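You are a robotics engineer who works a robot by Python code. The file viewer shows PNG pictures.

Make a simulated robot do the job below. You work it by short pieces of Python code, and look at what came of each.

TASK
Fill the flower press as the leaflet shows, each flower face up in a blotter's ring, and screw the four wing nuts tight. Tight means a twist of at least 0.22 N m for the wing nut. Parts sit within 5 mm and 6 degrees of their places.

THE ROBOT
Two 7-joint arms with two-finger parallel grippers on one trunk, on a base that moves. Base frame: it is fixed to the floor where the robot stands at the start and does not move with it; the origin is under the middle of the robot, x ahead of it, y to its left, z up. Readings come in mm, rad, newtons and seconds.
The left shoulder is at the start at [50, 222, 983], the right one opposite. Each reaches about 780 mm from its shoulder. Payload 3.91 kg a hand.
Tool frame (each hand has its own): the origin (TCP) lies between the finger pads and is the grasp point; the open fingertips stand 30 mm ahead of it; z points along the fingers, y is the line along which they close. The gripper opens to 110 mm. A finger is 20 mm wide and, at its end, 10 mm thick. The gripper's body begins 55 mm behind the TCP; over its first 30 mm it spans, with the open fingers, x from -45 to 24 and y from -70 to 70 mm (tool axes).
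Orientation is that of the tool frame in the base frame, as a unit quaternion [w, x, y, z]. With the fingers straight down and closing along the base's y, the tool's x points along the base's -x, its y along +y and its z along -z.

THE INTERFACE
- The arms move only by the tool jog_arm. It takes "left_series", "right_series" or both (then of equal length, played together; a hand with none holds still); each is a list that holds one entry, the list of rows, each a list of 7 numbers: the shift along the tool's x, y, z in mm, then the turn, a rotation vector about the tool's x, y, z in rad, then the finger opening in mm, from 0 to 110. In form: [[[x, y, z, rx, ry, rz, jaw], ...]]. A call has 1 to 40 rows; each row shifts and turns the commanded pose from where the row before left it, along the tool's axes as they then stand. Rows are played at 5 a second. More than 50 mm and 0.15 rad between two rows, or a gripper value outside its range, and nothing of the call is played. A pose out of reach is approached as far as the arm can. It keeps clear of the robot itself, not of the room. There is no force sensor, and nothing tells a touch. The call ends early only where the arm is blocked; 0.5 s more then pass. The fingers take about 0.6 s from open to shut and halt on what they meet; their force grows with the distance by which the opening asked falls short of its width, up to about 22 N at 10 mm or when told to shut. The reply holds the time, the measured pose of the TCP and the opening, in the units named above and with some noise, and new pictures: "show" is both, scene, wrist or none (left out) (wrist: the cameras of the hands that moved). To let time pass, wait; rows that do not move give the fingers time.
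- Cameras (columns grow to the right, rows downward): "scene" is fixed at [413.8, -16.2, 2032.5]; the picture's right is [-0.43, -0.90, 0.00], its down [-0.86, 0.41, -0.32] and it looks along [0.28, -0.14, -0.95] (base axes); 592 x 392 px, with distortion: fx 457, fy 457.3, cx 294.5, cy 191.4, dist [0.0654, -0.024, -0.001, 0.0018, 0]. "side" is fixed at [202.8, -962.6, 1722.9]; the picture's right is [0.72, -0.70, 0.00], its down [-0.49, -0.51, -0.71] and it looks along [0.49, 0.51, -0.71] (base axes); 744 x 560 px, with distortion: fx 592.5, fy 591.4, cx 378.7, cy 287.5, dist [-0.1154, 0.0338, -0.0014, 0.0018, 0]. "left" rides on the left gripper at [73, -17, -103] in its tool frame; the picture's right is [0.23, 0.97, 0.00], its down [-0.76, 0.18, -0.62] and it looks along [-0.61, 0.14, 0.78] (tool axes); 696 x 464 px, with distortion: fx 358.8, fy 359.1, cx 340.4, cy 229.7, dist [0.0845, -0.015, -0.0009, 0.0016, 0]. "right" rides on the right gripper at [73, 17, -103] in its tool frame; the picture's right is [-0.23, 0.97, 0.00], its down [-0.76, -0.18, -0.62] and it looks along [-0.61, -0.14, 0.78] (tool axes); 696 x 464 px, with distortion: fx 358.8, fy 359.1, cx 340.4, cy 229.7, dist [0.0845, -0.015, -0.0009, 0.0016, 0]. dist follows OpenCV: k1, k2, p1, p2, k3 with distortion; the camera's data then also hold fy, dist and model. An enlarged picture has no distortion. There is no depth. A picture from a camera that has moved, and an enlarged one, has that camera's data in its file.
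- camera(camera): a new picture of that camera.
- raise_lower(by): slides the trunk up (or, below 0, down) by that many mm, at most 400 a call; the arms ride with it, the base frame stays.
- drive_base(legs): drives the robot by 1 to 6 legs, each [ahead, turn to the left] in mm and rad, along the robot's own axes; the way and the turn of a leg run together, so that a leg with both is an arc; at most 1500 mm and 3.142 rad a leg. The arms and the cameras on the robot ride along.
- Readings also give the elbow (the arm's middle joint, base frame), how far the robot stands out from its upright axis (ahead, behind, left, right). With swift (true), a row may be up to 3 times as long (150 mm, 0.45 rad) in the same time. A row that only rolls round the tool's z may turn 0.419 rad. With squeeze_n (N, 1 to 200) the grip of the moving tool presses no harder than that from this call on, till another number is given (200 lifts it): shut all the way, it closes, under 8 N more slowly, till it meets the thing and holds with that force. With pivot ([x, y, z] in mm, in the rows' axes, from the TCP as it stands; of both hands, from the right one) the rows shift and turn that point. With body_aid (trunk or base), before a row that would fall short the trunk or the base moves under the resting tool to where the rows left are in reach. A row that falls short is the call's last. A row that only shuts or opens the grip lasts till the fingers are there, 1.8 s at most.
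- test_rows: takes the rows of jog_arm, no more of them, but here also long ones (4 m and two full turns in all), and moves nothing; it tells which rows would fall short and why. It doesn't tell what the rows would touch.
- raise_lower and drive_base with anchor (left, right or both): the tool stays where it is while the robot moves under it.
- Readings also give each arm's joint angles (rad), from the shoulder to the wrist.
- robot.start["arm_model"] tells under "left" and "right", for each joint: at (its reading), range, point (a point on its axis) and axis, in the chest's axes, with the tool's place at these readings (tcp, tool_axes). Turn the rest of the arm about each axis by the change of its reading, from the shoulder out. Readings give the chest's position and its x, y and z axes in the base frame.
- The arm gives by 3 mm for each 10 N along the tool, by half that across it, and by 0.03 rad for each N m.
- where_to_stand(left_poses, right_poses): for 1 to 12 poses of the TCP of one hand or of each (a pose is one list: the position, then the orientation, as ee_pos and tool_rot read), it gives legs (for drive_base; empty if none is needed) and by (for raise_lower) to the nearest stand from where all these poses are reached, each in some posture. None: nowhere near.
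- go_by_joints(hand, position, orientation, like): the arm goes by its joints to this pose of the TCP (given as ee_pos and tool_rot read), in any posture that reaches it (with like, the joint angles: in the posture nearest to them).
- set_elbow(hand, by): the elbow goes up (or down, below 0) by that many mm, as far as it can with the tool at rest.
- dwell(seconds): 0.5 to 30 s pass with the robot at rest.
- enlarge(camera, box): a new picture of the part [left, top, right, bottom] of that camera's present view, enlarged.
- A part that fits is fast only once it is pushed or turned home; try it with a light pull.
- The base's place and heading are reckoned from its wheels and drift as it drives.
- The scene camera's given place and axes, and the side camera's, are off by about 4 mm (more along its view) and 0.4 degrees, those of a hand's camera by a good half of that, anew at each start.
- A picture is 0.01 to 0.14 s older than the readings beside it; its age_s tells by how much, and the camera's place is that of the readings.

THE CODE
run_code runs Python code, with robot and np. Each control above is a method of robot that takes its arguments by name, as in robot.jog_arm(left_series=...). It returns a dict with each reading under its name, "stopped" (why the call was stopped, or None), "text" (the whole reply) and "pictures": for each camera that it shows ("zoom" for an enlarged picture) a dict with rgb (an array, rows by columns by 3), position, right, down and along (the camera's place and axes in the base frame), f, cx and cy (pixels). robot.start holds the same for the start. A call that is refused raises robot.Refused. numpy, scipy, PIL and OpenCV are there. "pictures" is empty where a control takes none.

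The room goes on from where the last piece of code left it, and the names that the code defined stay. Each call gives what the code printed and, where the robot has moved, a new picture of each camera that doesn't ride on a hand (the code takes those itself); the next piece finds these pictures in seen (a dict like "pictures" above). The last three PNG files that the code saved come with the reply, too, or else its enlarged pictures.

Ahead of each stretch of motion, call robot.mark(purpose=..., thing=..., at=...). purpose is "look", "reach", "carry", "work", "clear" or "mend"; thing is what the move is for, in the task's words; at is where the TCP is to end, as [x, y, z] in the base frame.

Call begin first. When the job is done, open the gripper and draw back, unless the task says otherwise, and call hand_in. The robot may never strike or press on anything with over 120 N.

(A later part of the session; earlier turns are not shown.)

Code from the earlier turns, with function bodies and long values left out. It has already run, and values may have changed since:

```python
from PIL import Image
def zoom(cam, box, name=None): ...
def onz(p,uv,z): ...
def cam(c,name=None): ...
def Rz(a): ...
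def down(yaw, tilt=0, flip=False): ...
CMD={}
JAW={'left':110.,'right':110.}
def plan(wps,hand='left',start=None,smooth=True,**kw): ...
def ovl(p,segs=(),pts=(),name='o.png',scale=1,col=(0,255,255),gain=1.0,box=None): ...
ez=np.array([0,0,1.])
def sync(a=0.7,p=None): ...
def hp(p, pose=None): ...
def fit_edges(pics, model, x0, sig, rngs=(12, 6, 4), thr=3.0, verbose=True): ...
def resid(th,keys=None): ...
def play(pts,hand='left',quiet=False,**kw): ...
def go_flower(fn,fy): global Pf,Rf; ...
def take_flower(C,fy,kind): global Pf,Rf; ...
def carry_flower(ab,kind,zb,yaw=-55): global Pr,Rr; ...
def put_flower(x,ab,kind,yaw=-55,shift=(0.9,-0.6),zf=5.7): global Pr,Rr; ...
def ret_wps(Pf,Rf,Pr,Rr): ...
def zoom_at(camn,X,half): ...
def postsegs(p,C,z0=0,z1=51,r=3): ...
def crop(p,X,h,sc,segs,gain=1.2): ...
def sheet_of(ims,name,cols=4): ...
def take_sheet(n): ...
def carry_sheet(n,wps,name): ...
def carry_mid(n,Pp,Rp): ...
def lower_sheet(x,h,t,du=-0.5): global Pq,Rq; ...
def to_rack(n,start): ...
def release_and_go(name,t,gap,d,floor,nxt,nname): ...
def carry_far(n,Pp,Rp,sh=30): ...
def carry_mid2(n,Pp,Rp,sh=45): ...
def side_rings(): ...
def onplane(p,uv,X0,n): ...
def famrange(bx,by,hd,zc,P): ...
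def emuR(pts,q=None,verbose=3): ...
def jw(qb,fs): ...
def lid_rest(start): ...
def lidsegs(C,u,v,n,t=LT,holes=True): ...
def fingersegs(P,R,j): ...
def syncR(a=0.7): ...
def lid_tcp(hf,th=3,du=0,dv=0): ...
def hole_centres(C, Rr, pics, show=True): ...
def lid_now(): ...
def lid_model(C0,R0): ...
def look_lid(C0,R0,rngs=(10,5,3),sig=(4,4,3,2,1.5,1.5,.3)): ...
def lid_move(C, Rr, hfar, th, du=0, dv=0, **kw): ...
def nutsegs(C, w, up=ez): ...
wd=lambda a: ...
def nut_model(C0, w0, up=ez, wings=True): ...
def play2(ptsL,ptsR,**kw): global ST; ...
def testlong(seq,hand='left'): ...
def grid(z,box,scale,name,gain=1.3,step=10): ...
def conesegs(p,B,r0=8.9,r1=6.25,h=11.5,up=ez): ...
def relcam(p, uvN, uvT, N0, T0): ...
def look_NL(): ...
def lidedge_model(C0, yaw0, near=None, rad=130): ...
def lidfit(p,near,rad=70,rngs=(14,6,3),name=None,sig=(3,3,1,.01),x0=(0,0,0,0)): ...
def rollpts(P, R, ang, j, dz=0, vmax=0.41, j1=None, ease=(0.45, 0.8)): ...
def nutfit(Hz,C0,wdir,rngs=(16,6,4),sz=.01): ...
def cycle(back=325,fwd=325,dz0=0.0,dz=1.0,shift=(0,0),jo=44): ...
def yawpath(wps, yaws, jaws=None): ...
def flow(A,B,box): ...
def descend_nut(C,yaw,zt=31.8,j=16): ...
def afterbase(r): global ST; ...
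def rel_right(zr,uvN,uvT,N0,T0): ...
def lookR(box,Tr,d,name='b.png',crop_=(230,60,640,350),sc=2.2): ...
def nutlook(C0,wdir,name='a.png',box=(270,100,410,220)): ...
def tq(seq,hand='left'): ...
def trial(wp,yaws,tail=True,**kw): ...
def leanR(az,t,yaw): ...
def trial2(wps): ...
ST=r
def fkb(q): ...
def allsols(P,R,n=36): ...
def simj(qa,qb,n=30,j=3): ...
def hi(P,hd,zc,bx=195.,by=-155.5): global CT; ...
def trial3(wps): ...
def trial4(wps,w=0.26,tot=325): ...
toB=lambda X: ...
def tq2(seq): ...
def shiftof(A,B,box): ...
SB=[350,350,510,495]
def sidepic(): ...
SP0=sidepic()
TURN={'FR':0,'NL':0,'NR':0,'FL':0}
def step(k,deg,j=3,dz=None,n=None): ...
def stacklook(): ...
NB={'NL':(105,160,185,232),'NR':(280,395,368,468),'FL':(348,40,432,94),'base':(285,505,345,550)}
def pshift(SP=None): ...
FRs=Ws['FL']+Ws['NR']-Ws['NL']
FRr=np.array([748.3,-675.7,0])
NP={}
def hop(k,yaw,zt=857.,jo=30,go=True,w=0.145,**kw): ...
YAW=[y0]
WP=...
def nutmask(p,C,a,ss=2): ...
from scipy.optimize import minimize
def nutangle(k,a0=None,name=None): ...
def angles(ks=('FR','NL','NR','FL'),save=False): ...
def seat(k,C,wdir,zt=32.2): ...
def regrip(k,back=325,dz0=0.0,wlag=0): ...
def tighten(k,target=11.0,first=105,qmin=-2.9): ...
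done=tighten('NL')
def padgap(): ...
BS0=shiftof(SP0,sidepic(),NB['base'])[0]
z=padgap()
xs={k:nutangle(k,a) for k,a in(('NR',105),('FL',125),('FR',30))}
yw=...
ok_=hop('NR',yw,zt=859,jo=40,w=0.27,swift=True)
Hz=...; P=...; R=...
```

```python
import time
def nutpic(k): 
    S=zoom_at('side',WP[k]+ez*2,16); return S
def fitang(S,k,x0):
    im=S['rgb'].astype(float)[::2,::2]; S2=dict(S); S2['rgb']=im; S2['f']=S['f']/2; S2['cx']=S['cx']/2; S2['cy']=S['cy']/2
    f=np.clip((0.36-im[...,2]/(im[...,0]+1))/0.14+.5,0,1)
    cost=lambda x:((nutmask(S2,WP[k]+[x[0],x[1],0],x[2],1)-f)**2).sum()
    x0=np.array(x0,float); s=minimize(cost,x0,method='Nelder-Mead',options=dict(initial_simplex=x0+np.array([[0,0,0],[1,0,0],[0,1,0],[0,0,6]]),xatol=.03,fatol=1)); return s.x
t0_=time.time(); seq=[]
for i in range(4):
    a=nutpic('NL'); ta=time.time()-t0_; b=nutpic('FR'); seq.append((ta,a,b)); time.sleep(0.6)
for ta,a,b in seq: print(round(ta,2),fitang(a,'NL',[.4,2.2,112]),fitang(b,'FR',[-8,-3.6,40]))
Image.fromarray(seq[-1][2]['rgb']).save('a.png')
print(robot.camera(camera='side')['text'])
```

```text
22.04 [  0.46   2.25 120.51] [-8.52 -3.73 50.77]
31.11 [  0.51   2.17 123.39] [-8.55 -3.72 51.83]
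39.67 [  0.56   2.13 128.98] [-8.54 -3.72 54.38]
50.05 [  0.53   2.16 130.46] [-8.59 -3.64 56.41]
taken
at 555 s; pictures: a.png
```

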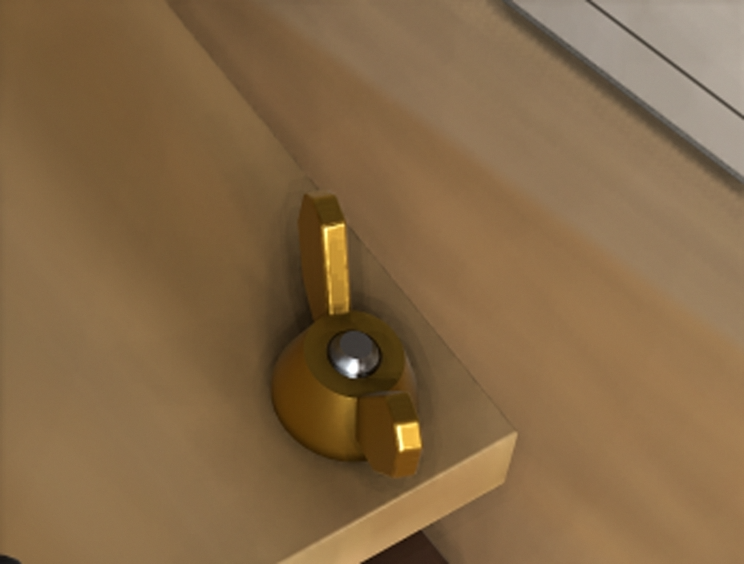

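```python
C0_=onz(Hz,(343,262),809.8); x=fit_edges([Hz],nut_model(C0_,wd(102.5)),[0,0,0,0],(5,5,3,1),rngs=(5,4,3)); C=C0_+x[:3]; print(C,R.T@(C-P))
Rn=down(YAW[0]-4,0,True); YAW[0]-=4; Pg=C-Rn@[0,-0.1,32.9]
r=play(plan([(Pg,Rn,40)],v=12,acc=6),quiet=True); P,R=CMD['left']
C,Ct,Hz=nutlook(C,102.5); NP['NR']=C*[1,1,0]
assert 30<Ct[2]<35 and np.linalg.norm(Ct[:2])<3
dz=Ct[2]-32.3 if abs(Ct[2]-32.3)>0.6 else 0
P1=P+R@[(Ct[0]+0.1)*.8,(Ct[1]+0.1)*.8,dz]
robot.mark(purpose='work',thing='wing nut',at=[float(v) for v in P1-[0,0,2]])
r=play(([(P1,R,36)] if dz else [])+[(P1,R,3)]+rollpts(P1,R,np.radians(325),3,dz=0.95)); TURN['NR']=36+325; YAW[0]-=325
if r['left_opening']<6:
    regrip('NR',back=322)
    w=step('NR',215); YAW[0]-=215
    if w<6.5: w=step('NR',107); YAW[0]-=107
A6,B6=stacklook(); print(ST['time_s'])
z=padgap(); Image.fromarray(np.clip(z['rgb']*1.4,0,255).astype(np.uint8)).save('c.png')
```

```text
fit [ 0.1   0.52 -1.27 -0.  ] n [53] med 0.5
[ 596.22 -645.78  808.53] [ 0.17  0.82 50.83]
fit [ 0.5  -0.39  0.9  -0.  ] n [53] med 0.54
nut [ 596.72 -646.16  809.43] in tool [ 0.15 -0.72 32.  ]
t=563.5 P [ 595.8 -646.8  841. ] dP [-0.69 -0.68  0.52] dR [ 0.02 -0.16 -0.13] jaw 3.6 q [-0.58  1.77  0.3   1.6   1.73 -1.28 -2.62] elb [ 666. -379. 1110.] chest z 1068.3
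fit [ 0.95 -0.79  0.25 -0.  ] n [52] med 0.5
nut [ 597.44 -646.91  808.33] in tool [ 0.27 -1.2  32.15]
t=568.1 P [ 595.9 -645.4  841. ] dP [-1.25  1.38  0.52] dR [0.2  0.12 0.34] jaw 3.7 q [-0.49  2.03 -0.06  1.59  2.03 -1.02  2.92] elb [ 638. -400. 1172.] chest z 1068.4
NR turned 614 opening 8.1 lag 0.02 dP [-1.65  0.18 -0.78] q7 -0.752
571.2
at 572 s; pictures: scene, side, a.png, b.png, c.png
```

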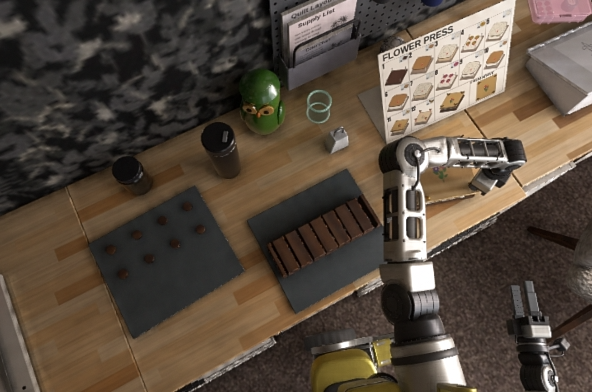

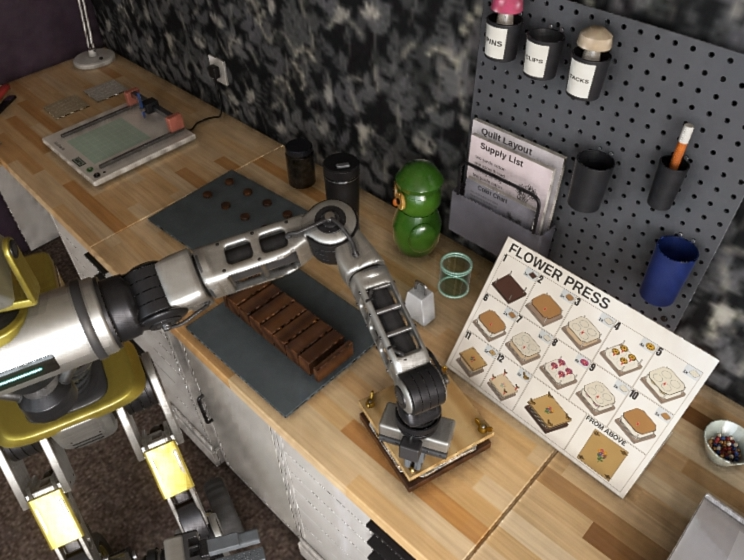

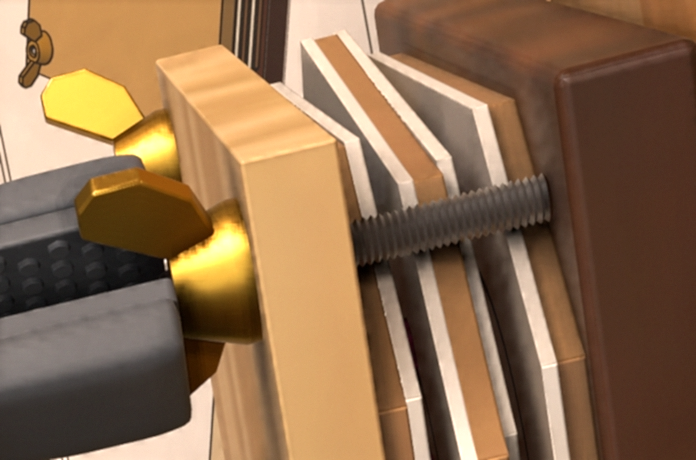

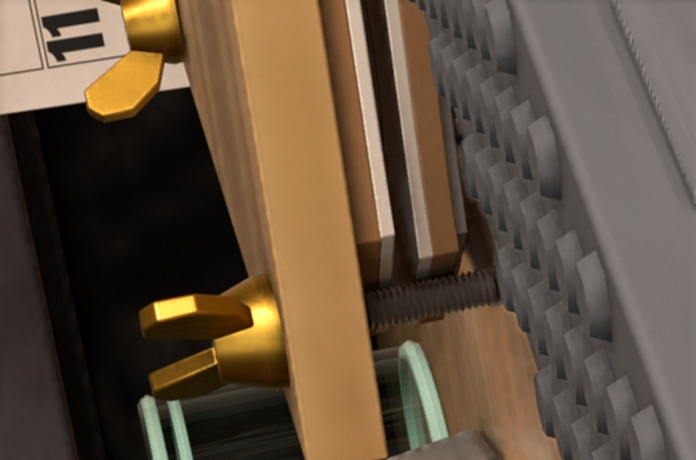

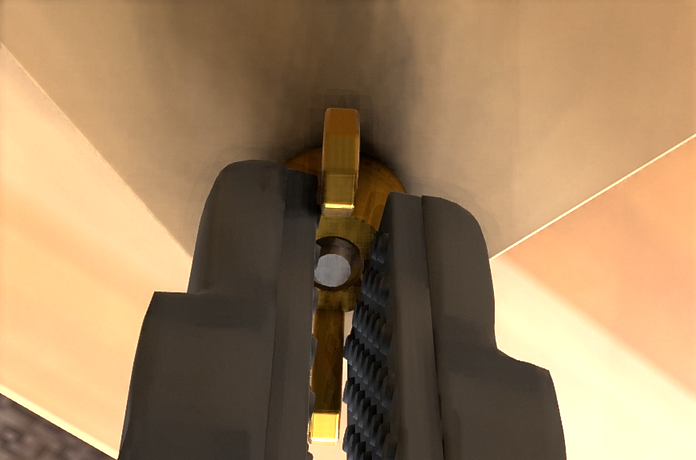

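```python
a=zoom('right',[352,66,432,120]); S1=zoom('side',SB); Hn=cam('left'); fr=zoom('right',[330,60,470,250])
Image.fromarray(np.clip(np.hstack([A6['rgb'][:,250:],a['rgb'][:,250:]])*1.4,0,255).astype(np.uint8)).save('a.png')
Image.fromarray(S1['rgb']).save('b.png'); Image.fromarray(np.vstack([Hz['rgb'][:300],Hn['rgb'][:300]])).save('c.png')
```

```text
at 575 s; pictures: a.png, b.png, c.png
```

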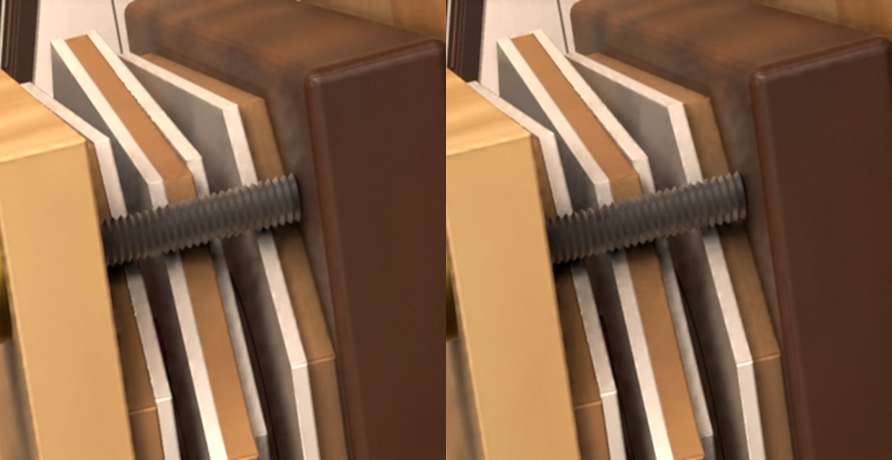

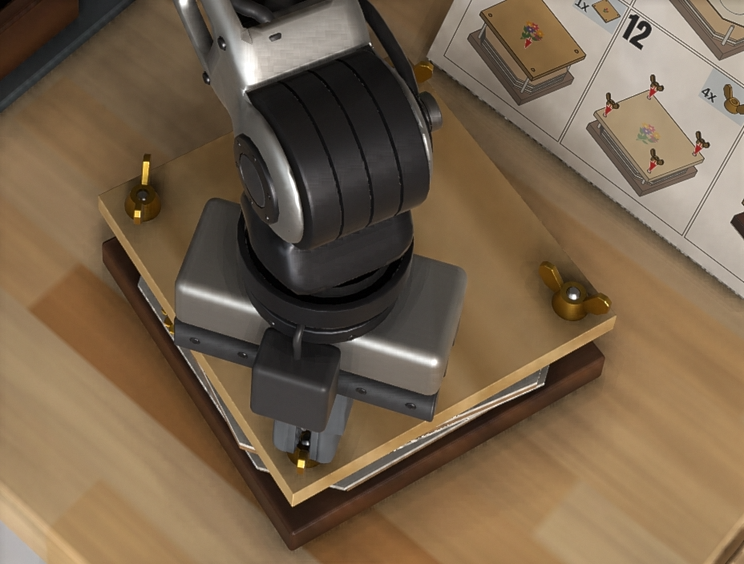

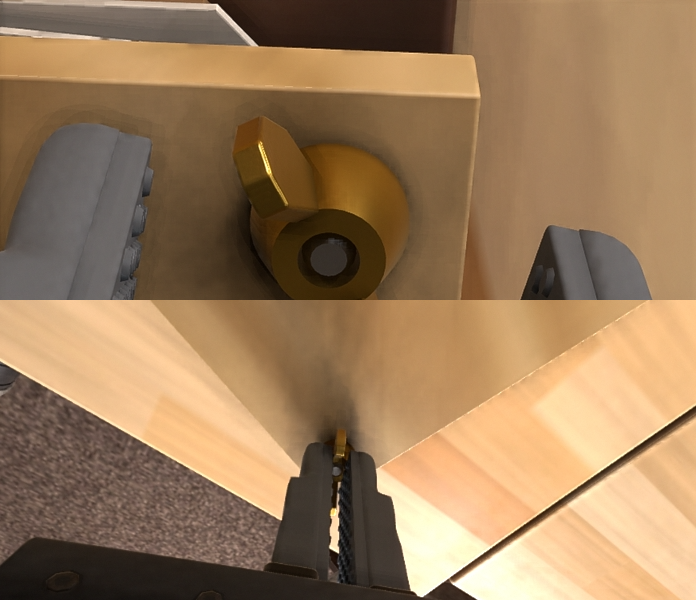

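```python
P,R=CMD['left']
robot.mark(purpose='mend',thing='wing nut',at=[float(v) for v in P+[0,0,0.6]])
r=play(rollpts(P,R,-np.radians(203),3,dz=-0.55)); YAW[0]+=203
xF=fitang(nutpic('FR'),'FR',[-11,-5,118]); print('FR',xF)
NP['FR']=FRr+Rz(0.4)@((WP['FR']+[*xF[:2],0]-FRs)*[1,1,0])+[-0.3,-0.5,0]
yw=xF[2]-180+12+20
def hop(k,yaw,zt=859.,jo=30,w=0.145,purpose='mend',lift=19,**kw):
    P,R=CMD['left']; y0=YAW[0]; Ph=np.array([*NP[k][:2],zt]); M=(P+Ph)/2; M[2]=zt+12
    wps=yawpath([np.array([P[0],P[1],P[2]+lift]),(P+M)/2*[1,1,0]+[0,0,zt+9],M,(M+Ph)/2+[0,0,3],Ph],[y0+(yaw-y0)*f for f in(.03,.26,.5,.75,1)],[jo]*5)
    pts=[(P,R,jo)]+plan(wps,start=(P,R,jo),v=40,w=w,acc=14)
    s=tq2(pts),; print(len(pts),s)
    if all('every' in a for a in s):
        robot.mark(purpose=purpose,thing='wing nut',at=[float(Ph[0]),float(Ph[1]),840.0])
        r=play(pts,**kw); YAW[0]=yaw; p=cam('left'); sync(0.7,p); return True
    return False
print(yw)
if hop('FR',yw,jo=44,w=0.33,swift=True):
    P,R=CMD['left']; Hz=hp(zoom('left',[270,80,410,200])); ovl(Hz,nutsegs(NP['FR']+ez*807.5,wd(xF[2]+12)),name='a.png',gain=1.3)
    S1=zoom('side',SB); Image.fromarray(S1['rgb']).save('b.png')
```

```text
t=577.5 P [ 596.6 -645.6  839.3] dP [-0.55  1.18 -1.13] dR [-0.05  0.1   0.29] jaw 4.8 q [-0.49  1.99 -0.02  1.59  1.98 -1.05  2.72] elb [ 646. -393. 1166.] chest z 1068.7
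FR [ -9.02  -4.19 101.13]
-46.87288169642902
18 ('every row is in reach',)
t=582.1 P [ 736.  -679.1  858.2] dP [-3.02  0.96 -0.8 ] dR [0.05 0.11 0.1 ] jaw 43.6 q [-0.93  1.87  0.49  0.93  2.   -1.32 -2.64] elb [ 649. -414. 1111.] chest z 1068.9
sync [-1.73  0.79 -0.73] [0.01 0.13 0.19]
at 582 s; pictures: scene, side, a.png, b.png
```

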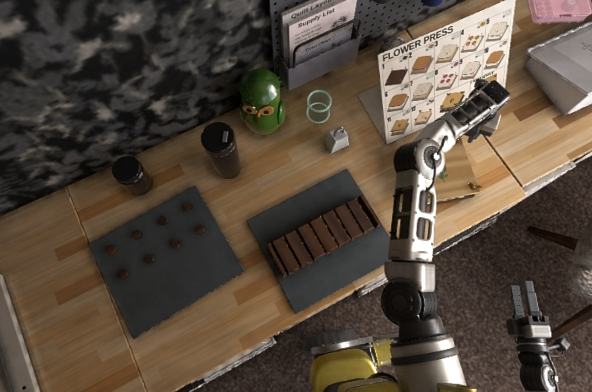

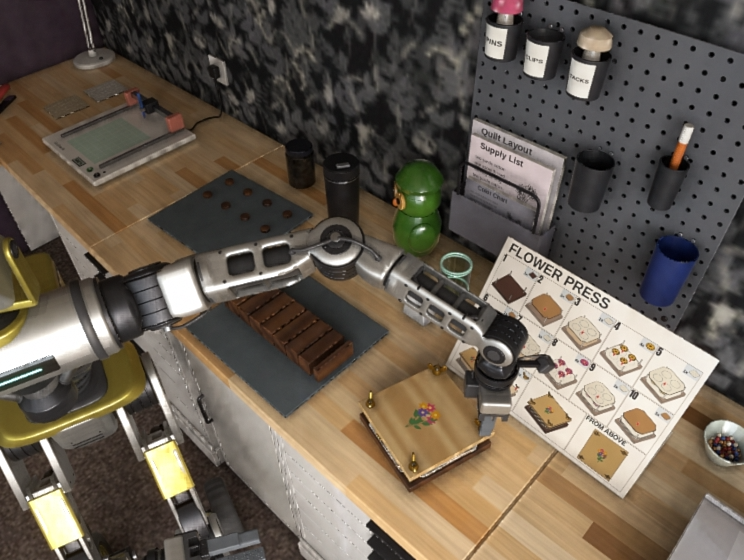

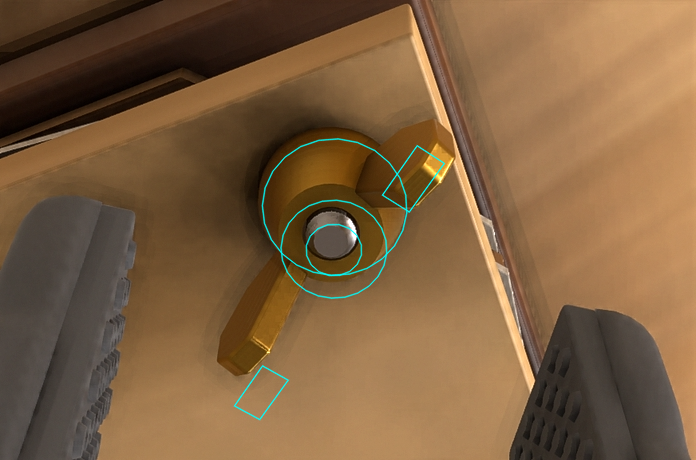

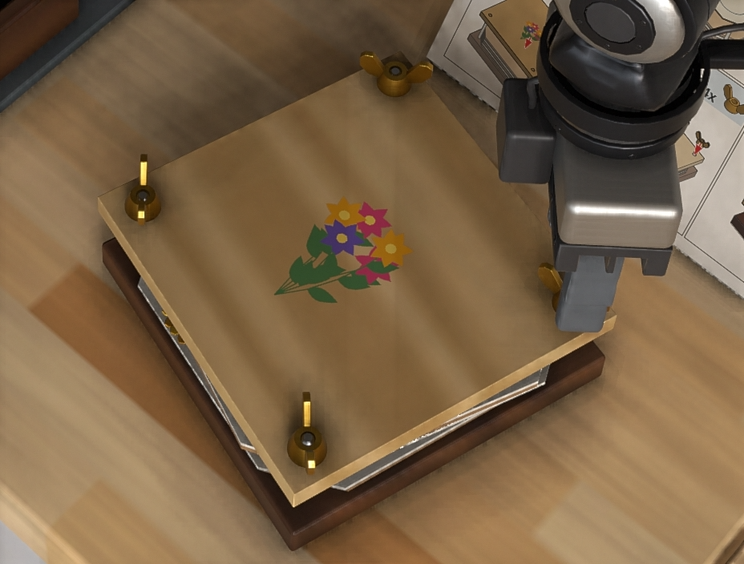

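```python
C0_=onz(Hz,(331,236),807.0); x=fit_edges([Hz],nut_model(C0_,wd(110)),[0,0,0,0],(5,5,1.5,1),rngs=(5,4,3)); C=C0_+x[:3]; print(C,R.T@(C-P))
Rn=down(YAW[0],0,True); Pg=C-Rn@[0,-0.1,33.6]
r=play(plan([(Pg,Rn,44)],v=14,acc=8),quiet=True); P,R=CMD['left']
C,Ct,Hz=nutlook(C,114); NP['FR']=C*[1,1,0]
assert 30<Ct[2]<36 and np.linalg.norm(Ct[:2])<3
dz=Ct[2]-33.2 if abs(Ct[2]-33.2)>0.7 else 0
P1=P+R@[(Ct[0]+0.1)*.8,(Ct[1]+0.1)*.8,dz]
r=play(([(P1,R,36)] if dz else [])+[(P1,R,5)]+rollpts(P1,R,-np.radians(315),5,dz=-0.9)); YAW[0]+=315
S1=zoom('side',SB); Image.fromarray(S1['rgb']).save('b.png')
a=zoom('right',[352,60,462,200]); Image.fromarray(np.clip(a['rgb']*1.4,0,255).astype(np.uint8)).save('c.png')
```

```text
fit [-0.29  0.36 -1.57  0.  ] n [40] med 0.57
[ 740.15 -680.31  805.43] [ 2.25 -1.21 53.06]
fit [-4.51  3.39 -7.15 -0.  ] n [41] med 0.83
nut [ 735.64 -676.92  798.28] in tool [-5.56  0.87 40.75]
Traceback (most recent call last):
  File "code203", line 5, in <module>
    assert 30<Ct[2]<36 and np.linalg.norm(Ct[:2])<3
           ^^^^^^^^^^^^^^^^^^^^^^^^^^^^^^^^^^^^^^^^
AssertionError
at 583 s; pictures: scene, side, a.png
```

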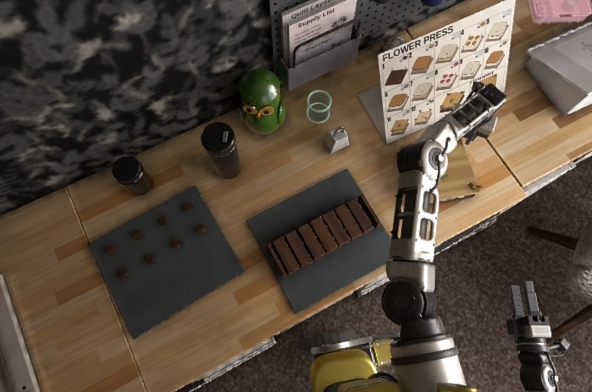

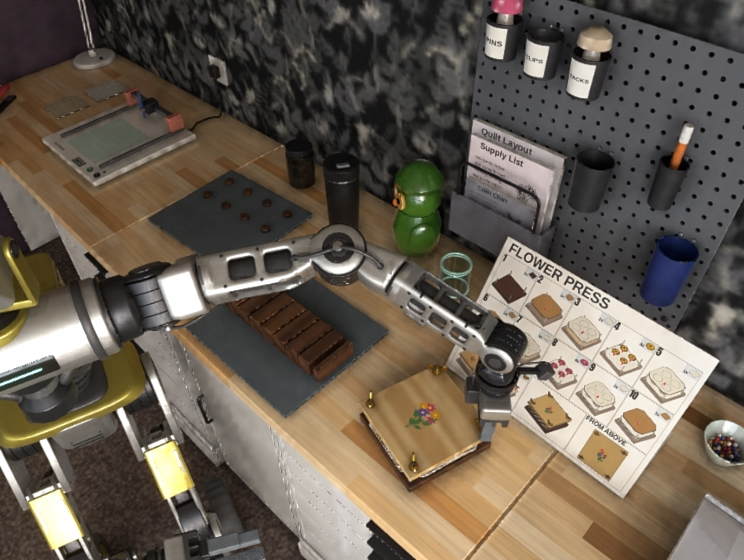

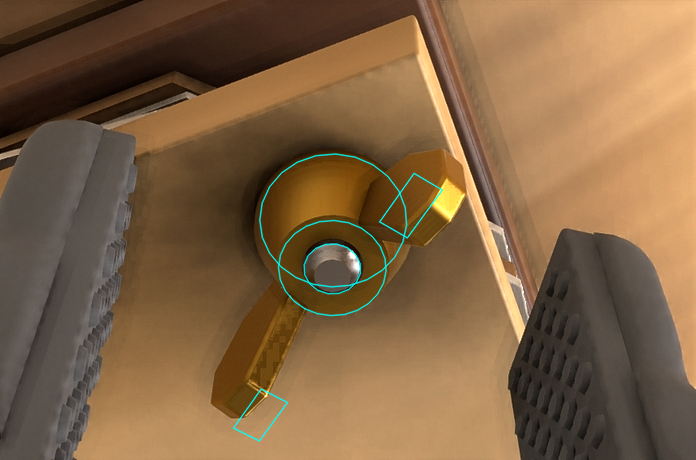

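```python
NP['FR']=np.array([740.0,-680.0]) if np.ndim(NP['FR'])==1 and len(NP['FR'])==2 else NP['FR']
print(NP, CMD['left'], JAW, YAW)
P,R=CMD['left'][0].copy(),CMD['left'][1].copy()
robot.mark(purpose='mend',thing='wing nut',at=[float(v) for v in P])
r=play([(P,R,5)]+rollpts(P,R,-np.radians(315),5,dz=-0.9),'left')
YAW[0]+=315
print(YAW, CMD['left'][0])
```

```text
{'NL': array([ 628.78, -503.18,    0.  ]), 'FL': array([ 774.31, -534.56,    0.  ]), 'NR': array([ 597.44, -646.91,    0.  ]), 'FR': array([ 735.64, -676.92,    0.  ])} (array([ 740.08, -680.38,  839.03]), array([[ 0.68, -0.73,  0.  ],
       [-0.73, -0.68, -0.  ],
       [ 0.  , -0.  , -1.  ]])) {'left': 44.0, 'right': 60.0} [np.float64(-46.87288169642902)]
t=587.3 P [ 739.  -680.7  840.1] dP [-1.08 -0.32  0.17] dR [-0.08  0.24 -0.23] jaw 6.2 q [-0.91  2.06  0.01  0.9   2.49 -1.12  2.7 ] elb [ 626. -441. 1142.] chest z 1070.1
[np.float64(268.12711830357097)] [ 740.08 -680.38  839.93]
at 587 s; pictures: scene, side
```

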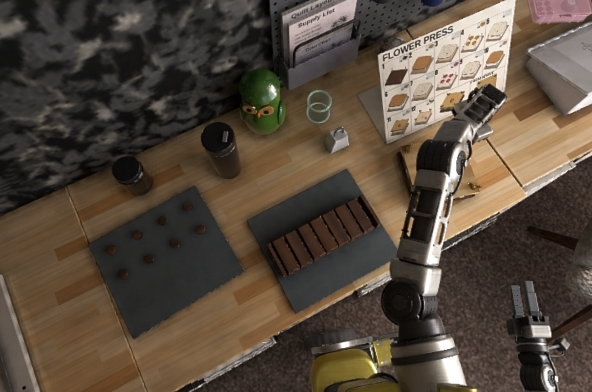

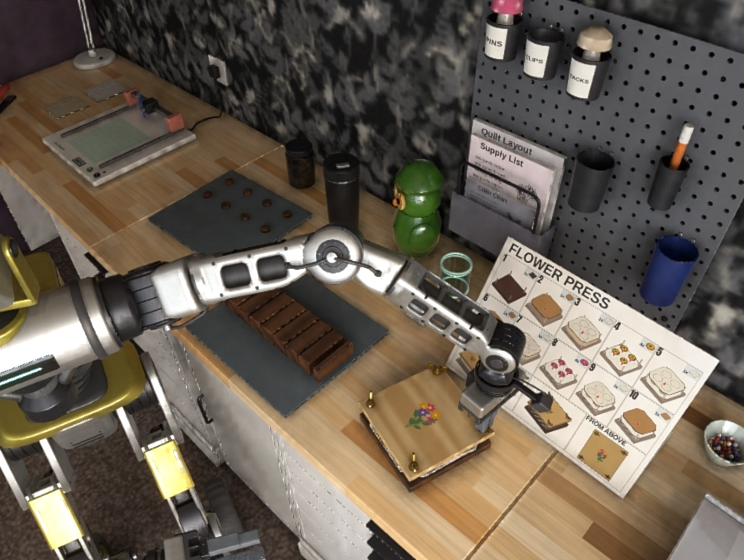

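```python
import inspect, types
r=robot.camera(camera='right'); print(r['text'][:1500])
z1=robot.enlarge(camera='right',box=[330,60,470,250])
z2=robot.enlarge(camera='side',box=[345,350,505,500])
print(z2['text'][:200])
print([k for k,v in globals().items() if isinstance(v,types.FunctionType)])
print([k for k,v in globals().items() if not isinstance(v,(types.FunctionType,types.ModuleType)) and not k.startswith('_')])
```

```text
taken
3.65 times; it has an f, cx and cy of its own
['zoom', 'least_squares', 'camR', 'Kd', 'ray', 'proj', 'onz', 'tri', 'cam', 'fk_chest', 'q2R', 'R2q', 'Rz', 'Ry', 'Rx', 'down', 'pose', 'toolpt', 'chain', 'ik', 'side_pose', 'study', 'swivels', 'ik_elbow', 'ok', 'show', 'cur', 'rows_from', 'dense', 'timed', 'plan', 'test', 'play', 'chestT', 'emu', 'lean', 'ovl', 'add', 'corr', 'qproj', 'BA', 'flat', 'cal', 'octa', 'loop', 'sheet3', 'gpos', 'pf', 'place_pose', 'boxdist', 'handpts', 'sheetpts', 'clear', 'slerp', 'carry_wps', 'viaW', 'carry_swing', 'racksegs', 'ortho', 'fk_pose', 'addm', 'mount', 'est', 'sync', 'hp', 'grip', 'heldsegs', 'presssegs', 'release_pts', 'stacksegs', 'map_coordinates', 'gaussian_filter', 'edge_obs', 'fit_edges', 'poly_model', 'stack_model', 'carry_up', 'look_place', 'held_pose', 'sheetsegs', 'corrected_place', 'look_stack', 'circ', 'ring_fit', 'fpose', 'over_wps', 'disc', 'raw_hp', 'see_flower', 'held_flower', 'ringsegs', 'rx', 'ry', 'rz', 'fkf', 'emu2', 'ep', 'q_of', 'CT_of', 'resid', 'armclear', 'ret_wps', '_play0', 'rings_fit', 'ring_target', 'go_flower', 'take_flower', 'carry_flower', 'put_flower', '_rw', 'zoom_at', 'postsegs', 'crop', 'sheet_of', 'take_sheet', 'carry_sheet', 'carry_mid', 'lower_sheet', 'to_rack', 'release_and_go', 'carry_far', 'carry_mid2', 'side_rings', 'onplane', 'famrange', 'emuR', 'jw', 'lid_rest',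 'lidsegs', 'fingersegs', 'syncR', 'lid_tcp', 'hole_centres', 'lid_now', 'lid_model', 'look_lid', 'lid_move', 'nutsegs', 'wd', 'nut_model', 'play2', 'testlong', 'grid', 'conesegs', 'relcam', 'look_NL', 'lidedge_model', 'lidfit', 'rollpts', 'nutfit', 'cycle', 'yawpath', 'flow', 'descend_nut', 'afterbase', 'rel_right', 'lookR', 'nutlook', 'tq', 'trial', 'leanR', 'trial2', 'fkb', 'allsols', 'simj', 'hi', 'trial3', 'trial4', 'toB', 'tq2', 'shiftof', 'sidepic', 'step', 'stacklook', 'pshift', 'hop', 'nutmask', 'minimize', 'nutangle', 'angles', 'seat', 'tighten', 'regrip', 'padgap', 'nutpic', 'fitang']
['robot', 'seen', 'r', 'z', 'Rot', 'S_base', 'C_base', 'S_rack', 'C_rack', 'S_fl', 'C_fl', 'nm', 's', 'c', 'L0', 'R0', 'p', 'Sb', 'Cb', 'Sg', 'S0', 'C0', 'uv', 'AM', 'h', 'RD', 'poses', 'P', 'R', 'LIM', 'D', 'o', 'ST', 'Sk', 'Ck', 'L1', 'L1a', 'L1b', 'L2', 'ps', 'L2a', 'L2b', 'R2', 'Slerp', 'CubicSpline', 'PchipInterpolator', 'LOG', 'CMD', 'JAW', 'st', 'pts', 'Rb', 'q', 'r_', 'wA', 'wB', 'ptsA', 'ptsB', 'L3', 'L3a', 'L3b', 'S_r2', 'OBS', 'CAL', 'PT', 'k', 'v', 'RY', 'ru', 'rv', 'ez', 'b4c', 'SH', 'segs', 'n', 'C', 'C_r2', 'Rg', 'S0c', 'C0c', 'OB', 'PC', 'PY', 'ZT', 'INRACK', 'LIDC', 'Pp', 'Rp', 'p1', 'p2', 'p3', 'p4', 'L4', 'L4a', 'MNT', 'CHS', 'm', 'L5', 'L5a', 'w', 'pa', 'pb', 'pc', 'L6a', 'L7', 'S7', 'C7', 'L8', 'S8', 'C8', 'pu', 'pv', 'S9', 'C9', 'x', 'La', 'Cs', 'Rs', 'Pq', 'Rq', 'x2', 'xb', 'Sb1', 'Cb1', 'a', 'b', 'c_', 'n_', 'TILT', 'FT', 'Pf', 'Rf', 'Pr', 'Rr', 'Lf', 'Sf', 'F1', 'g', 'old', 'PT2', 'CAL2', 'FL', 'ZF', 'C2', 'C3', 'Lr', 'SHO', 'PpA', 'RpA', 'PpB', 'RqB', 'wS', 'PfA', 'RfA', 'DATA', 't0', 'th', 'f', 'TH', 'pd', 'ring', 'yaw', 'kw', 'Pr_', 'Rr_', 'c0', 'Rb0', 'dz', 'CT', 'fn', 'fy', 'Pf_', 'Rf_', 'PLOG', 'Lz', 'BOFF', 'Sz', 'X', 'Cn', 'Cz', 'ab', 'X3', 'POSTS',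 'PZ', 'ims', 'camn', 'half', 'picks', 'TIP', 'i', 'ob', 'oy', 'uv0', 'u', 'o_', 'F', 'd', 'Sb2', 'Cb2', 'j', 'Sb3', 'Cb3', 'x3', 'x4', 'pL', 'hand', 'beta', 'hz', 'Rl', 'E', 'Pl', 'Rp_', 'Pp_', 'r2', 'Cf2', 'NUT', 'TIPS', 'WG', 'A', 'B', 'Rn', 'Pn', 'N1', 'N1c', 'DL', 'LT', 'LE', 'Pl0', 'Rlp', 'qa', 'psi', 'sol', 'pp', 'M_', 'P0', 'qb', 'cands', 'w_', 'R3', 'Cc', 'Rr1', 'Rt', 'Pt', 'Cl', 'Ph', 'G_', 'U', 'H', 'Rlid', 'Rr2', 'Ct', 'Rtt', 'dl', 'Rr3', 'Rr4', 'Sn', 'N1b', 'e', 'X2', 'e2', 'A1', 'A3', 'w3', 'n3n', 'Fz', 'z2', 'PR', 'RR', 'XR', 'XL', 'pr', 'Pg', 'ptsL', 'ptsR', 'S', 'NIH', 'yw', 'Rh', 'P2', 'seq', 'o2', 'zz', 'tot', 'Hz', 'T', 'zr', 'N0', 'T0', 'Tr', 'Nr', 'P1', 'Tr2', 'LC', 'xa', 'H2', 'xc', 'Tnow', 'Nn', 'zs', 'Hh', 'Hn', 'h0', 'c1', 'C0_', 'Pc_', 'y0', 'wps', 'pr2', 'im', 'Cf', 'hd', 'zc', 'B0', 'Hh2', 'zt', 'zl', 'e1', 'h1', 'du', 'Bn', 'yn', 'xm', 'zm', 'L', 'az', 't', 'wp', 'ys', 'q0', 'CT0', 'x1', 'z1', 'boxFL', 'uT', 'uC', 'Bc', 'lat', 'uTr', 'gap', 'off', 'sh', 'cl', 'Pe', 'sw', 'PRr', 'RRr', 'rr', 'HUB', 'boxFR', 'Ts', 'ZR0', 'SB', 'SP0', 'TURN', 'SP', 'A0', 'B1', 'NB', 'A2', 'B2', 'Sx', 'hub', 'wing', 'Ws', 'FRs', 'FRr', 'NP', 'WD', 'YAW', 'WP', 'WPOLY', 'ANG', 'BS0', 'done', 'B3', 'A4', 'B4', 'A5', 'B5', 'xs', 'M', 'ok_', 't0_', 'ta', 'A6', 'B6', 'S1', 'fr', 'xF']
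at 587 s; pictures: 1024_zoom.png, 1025_zoom.png
```

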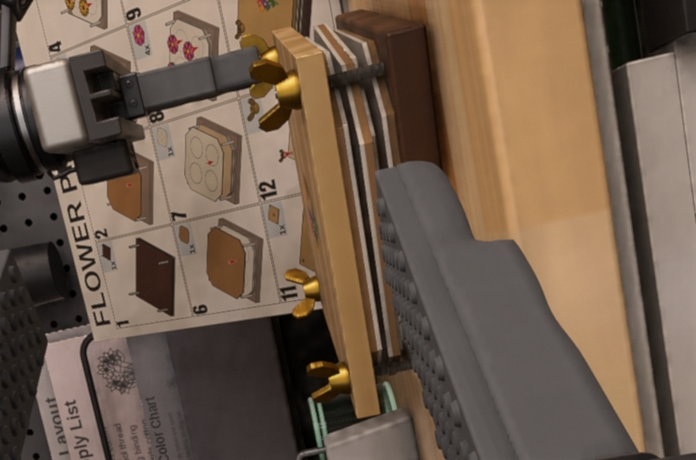

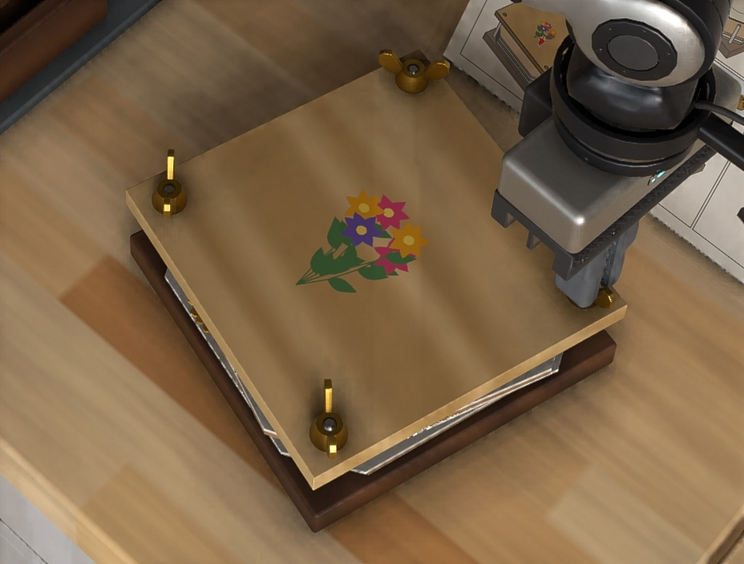

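```python
import inspect
z2=robot.enlarge(camera='scene',box=[370,0,520,150])
z3=robot.enlarge(camera='side',box=[500,300,700,500])
z3=robot.enlarge(camera='side',box=[170,270,400,420])
for k in ['OB','RY','ru','rv','b4c','SH','C_rack','S_rack','PC','PY','POSTS','TIPS','FL','ZF','FT','TILT','ZT','LIDC','INRACK','BOFF','CAL','MNT']:
    print(k, str(globals()[k])[:900])
```

```text
OB {'lfTL': array([ 981.73, -518.41, 1004.86]), 'lfTR': array([ 973.67, -936.12, 1003.6 ]), 'lfBL': array([ 832.81, -517.23,  742.66]), 'lfBR': array([ 831.8 , -937.8 ,  740.83]), 'thermos': array([964.6 , -53.37, 958.42]), 'owl': array([1060.4 , -206.41,  965.45]), 'jar': array([1032.65,  207.78,  858.01]), 'bell': array([ 898.64, -379.23,  841.54]), 'glass': array([1019.68, -375.82,  817.97])}
RY 3.05
ru [1.   0.05 0.  ]
rv [-0.05  1.    0.  ]
b4c [ 657.1 -309.6  831.7]
SH {'b4': array([ 657.16, -310.8 ,  831.7 ]), 'b3': array([ 654.97, -269.66,  831.7 ]), 'b2': array([ 652.84, -229.71,  831.7 ]), 'b1': array([ 650.75, -190.47,  831.7 ]), 'c3': array([ 648.59, -149.83,  831.7 ]), 'c2': array([ 646.44, -109.58,  831.7 ]), 'c1': array([643.61, -69.58, 831.7 ])}
C_rack {'position': array([ 413.8,  -16.2, 2032.5]), 'right': array([-0.43, -0.9 ,  0.  ]), 'down': array([-0.86,  0.41, -0.32]), 'along': array([ 0.28, -0.14, -0.95]), 'f': 1126.3, 'cx': 221.6, 'cy': 77.0, 'age_s': 0.11, 'rgb': array([[[ 46,  34,  23],
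        [ 47,  36,  23],
        [ 45,  35,  21],
        ...,
        [ 71,  49,  38],
        [ 67,  46,  35],
        [ 68,  47,  36]],

       [[ 46,  34,  22],
        [ 46,  35,  22],
        [ 45,  34,  21],
        ...,
        [ 67,  46,  35],
        [ 66,  45,  34],
        [ 68,  46,  36]],

       [[ 46,  35,  23],
        [ 45,  34,  22],
        [ 44,  33,  21],
        ...,
        [ 64,  45,  34],
        [ 64,  44,  33],
        [ 64,  44,  33]],

       ...,

       [[106,  86,  63],
        [106,  86,  63],
        [105,  85,  62],
        ...,
        [126, 124, 125],
        [ 86,  86,  87],
        [ 20,  20,  21]],

     
S_rack {'position': array([ 202.8, -962.6, 1722.9]), 'right': array([ 0.72, -0.7 ,  0.  ]), 'down': array([-0.49, -0.51, -0.71]), 'along': array([ 0.49,  0.51, -0.71]), 'f': 1637.2, 'cx': 622.8, 'cy': 189.3, 'age_s': 0.111, 'rgb': array([[[31, 33, 29],
        [33, 34, 32],
        [34, 33, 32],
        ...,
        [55, 79, 31],
        [51, 76, 25],
        [51, 77, 23]],

       [[33, 34, 31],
        [33, 34, 32],
        [34, 34, 33],
        ...,
        [57, 81, 35],
        [52, 78, 29],
        [51, 77, 26]],

       [[35, 36, 34],
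        [33, 34, 32],
        [33, 34, 32],
        ...,
        [60, 84, 39],
        [55, 81, 33],
        [52, 79, 30]],

       ...,

       [[34, 27, 22],
        [36, 29, 25],
        [37, 30, 26],
        ...,
        [62, 40, 26],
        [61, 39, 26],
        [63, 40, 27]],

       [[34, 27, 22],
        [34, 28, 23],
        [36, 30, 26],
        .
PC [ 685.28 -595.73  758.2 ]
PY -9.79
POSTS {'FL': (74, 74), 'NL': (-74, 74), 'NR': (-74, -74), 'FR': (74, -74)}
TIPS {'FL': array([ 770.78, -535.39,  808.4 ]), 'NL': array([ 624.94, -510.22,  808.4 ]), 'NR': array([ 599.77, -656.07,  808.4 ]), 'FR': array([ 745.61, -681.23,  808.4 ])}
FL {'p1': array([872.98, 345.82, 759.85]), 'p2': array([797.95, 344.88, 759.85]), 'p3': array([802.5 , 256.94, 759.87]), 'p4': array([820.43,  98.18, 759.84]), 'y1': array([875.96, 260.18, 759.85]), 'y2': array([888.93, 193.61, 759.87]), 'y3': array([899.85, 107.72, 759.79]), 'y4': array([805.31, 177.37, 759.81])}
ZF 760.4
FT [-5.7  0.  27.3]
TILT 30
ZT 739.7
LIDC [ 659.75 -350.18  836.63]
INRACK []
BOFF [-2.9  0.2]
CAL {'side': array([ 2.41,  0.97, -1.05, -0.21,  0.12,  0.15]), 'scene': array([-3.87, -3.41,  0.  , -0.27,  0.26,  0.26]), 'hand': array([ 1.64,  0.22,  0.39,  0.07,  0.07, -0.09]), 'L1': array([-0.51,  0.38,  0.19, -0.01, -0.04, -0.07]), 'L2': array([ 0.15,  0.08, -0.29, -0.03,  0.02, -0.02]), 'L3': array([ 0.16, -0.11,  0.11,  0.06,  0.02,  0.01]), 'F1': array([ 0.16, -0.08,  0.02, -0.02, -0.02,  0.  ])}
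MNT [(array([  72.8 ,  -15.9 , -102.23]), array([[ 0.23,  0.97,  0.  ],
       [-0.76,  0.18, -0.63],
       [-0.61,  0.14,  0.78]])), (array([  72.62,  -15.9 , -103.09]), array([[ 0.22,  0.97, -0.  ],
       [-0.76,  0.18, -0.62],
       [-0.61,  0.14,  0.78]])), (array([  72.23,  -18.31, -101.75]), array([[ 0.23,  0.97, -0.  ],
       [-0.76,  0.18, -0.62],
       [-0.61,  0.14,  0.78]])), (array([  72.7 ,  -15.86, -101.56]), array([[ 0.22,  0.97,  0.  ],
       [-0.76,  0.18, -0.62],
       [-0.61,  0.14,  0.78]])), (array([  73.31,  -16.73, -101.59]), array([[ 0.23,  0.97,  0.  ],
       [-0.76,  0.18, -0.62],
       [-0.61,  0.14,  0.78]])), (array([  73.92,  -16.89, -102.44]), array([[ 0.23,  0.97, -0.  ],
       [-0.76,  0.18, -0.62],
       [-0.61,  0.14,  0.78]])), (array([  71.91,  -16.85, -102.36]), array([[ 0.23,  0.97, -0.  ],
       [-0.76,  0.18, -0.62],
       [-0.61,  0.14,
at 587 s; pictures: 1026_zoom.png, 1027_zoom.png, 1028_zoom.png
```

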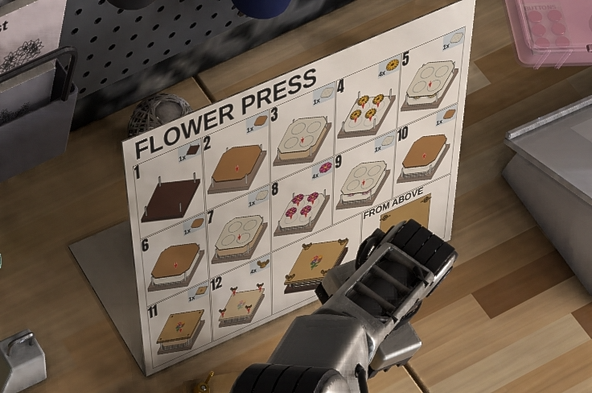

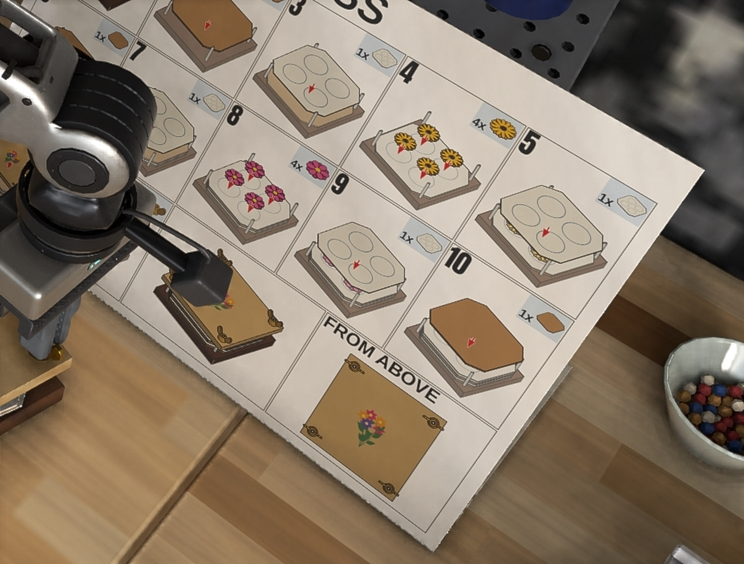

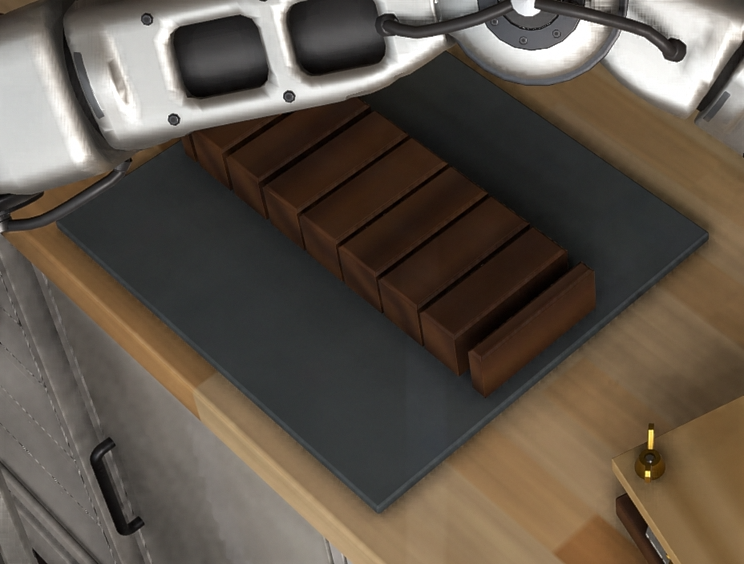

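```python
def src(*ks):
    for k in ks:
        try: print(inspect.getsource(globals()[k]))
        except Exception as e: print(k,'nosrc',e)
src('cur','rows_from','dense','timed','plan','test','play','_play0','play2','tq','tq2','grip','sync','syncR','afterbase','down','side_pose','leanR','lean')
```

```text
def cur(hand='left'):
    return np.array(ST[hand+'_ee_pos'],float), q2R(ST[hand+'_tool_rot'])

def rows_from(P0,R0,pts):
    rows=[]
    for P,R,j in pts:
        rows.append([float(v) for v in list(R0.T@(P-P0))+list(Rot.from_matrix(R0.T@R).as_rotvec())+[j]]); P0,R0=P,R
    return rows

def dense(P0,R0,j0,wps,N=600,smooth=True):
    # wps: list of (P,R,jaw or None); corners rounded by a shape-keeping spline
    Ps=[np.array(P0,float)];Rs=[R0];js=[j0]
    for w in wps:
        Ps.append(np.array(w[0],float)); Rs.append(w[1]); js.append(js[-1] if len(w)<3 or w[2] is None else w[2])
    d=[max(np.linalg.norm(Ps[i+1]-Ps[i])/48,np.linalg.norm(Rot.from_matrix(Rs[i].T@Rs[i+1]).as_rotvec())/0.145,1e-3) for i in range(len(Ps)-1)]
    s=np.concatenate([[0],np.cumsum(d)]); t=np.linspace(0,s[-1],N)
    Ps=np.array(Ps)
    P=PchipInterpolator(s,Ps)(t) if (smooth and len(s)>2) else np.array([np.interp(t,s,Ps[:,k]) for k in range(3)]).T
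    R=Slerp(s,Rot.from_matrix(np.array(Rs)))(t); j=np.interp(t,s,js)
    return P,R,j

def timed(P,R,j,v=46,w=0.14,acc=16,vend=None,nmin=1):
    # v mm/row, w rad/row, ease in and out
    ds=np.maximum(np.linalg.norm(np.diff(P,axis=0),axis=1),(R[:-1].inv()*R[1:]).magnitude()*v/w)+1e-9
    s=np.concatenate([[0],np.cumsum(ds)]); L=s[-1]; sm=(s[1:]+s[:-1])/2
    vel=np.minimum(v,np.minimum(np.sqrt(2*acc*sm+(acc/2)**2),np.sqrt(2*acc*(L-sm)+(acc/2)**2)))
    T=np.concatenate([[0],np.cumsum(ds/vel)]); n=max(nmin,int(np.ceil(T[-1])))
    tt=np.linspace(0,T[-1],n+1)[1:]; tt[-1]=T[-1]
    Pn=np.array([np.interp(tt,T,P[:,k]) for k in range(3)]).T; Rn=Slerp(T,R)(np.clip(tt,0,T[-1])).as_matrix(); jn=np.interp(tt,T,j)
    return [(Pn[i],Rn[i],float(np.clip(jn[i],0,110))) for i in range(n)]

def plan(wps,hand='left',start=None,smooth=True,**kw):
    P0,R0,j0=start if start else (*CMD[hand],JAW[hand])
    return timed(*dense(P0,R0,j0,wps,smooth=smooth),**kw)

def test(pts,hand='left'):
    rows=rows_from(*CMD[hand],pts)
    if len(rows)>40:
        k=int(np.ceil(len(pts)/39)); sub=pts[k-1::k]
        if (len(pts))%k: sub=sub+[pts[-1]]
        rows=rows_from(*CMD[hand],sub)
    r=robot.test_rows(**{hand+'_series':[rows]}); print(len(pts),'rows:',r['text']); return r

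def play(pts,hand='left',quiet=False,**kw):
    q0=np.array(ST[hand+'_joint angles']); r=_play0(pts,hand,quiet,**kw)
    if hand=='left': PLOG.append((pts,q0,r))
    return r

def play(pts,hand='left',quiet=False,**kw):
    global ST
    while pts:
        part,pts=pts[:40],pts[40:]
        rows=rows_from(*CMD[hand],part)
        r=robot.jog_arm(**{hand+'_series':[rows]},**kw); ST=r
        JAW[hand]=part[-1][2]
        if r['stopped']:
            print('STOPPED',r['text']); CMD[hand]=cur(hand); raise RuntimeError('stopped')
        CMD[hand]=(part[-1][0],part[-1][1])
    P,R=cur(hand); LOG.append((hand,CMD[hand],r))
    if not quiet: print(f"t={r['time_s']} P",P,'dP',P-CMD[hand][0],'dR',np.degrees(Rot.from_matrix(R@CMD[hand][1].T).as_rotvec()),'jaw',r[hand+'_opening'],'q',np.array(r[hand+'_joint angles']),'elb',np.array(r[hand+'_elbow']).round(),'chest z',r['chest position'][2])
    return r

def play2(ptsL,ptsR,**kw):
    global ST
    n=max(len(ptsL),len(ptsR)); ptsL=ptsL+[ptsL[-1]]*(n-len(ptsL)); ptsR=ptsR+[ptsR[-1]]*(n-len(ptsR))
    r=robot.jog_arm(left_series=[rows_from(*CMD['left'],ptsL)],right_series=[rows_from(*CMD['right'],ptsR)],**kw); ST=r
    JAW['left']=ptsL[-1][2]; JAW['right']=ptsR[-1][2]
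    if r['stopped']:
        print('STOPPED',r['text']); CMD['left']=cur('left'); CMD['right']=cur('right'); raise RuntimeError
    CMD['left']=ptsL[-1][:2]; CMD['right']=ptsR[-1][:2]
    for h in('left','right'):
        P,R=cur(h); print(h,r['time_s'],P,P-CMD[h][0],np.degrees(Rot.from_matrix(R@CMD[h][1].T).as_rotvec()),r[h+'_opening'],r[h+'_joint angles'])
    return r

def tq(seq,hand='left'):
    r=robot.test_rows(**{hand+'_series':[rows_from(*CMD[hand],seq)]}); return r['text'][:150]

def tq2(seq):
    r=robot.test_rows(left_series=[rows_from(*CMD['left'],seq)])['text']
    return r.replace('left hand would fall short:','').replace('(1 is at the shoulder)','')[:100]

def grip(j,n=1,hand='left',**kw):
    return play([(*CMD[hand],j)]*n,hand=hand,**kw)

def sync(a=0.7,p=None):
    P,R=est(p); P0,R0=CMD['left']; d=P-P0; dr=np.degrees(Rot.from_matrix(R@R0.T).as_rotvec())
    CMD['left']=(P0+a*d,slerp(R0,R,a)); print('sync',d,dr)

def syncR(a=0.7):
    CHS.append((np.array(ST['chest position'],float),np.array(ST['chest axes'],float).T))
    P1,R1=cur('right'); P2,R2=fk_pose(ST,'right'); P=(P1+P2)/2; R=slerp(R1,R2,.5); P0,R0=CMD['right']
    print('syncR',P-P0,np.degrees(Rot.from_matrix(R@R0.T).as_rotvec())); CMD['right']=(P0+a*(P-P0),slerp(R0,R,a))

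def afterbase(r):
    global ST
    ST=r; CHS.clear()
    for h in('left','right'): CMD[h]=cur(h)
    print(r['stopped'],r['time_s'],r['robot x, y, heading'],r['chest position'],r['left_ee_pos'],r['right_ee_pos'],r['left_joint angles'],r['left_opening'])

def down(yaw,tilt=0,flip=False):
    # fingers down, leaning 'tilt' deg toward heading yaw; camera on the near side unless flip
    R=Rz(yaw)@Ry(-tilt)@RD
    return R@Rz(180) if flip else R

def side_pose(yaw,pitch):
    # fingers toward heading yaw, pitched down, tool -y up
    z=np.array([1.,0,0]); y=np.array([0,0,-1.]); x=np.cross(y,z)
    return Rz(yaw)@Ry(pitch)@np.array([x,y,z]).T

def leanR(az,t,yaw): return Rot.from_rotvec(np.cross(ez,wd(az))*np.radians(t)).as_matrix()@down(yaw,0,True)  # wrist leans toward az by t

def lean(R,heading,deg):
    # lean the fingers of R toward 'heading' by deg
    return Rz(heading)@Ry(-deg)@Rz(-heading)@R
at 587 s; pictures: none, as the robot has not moved
```

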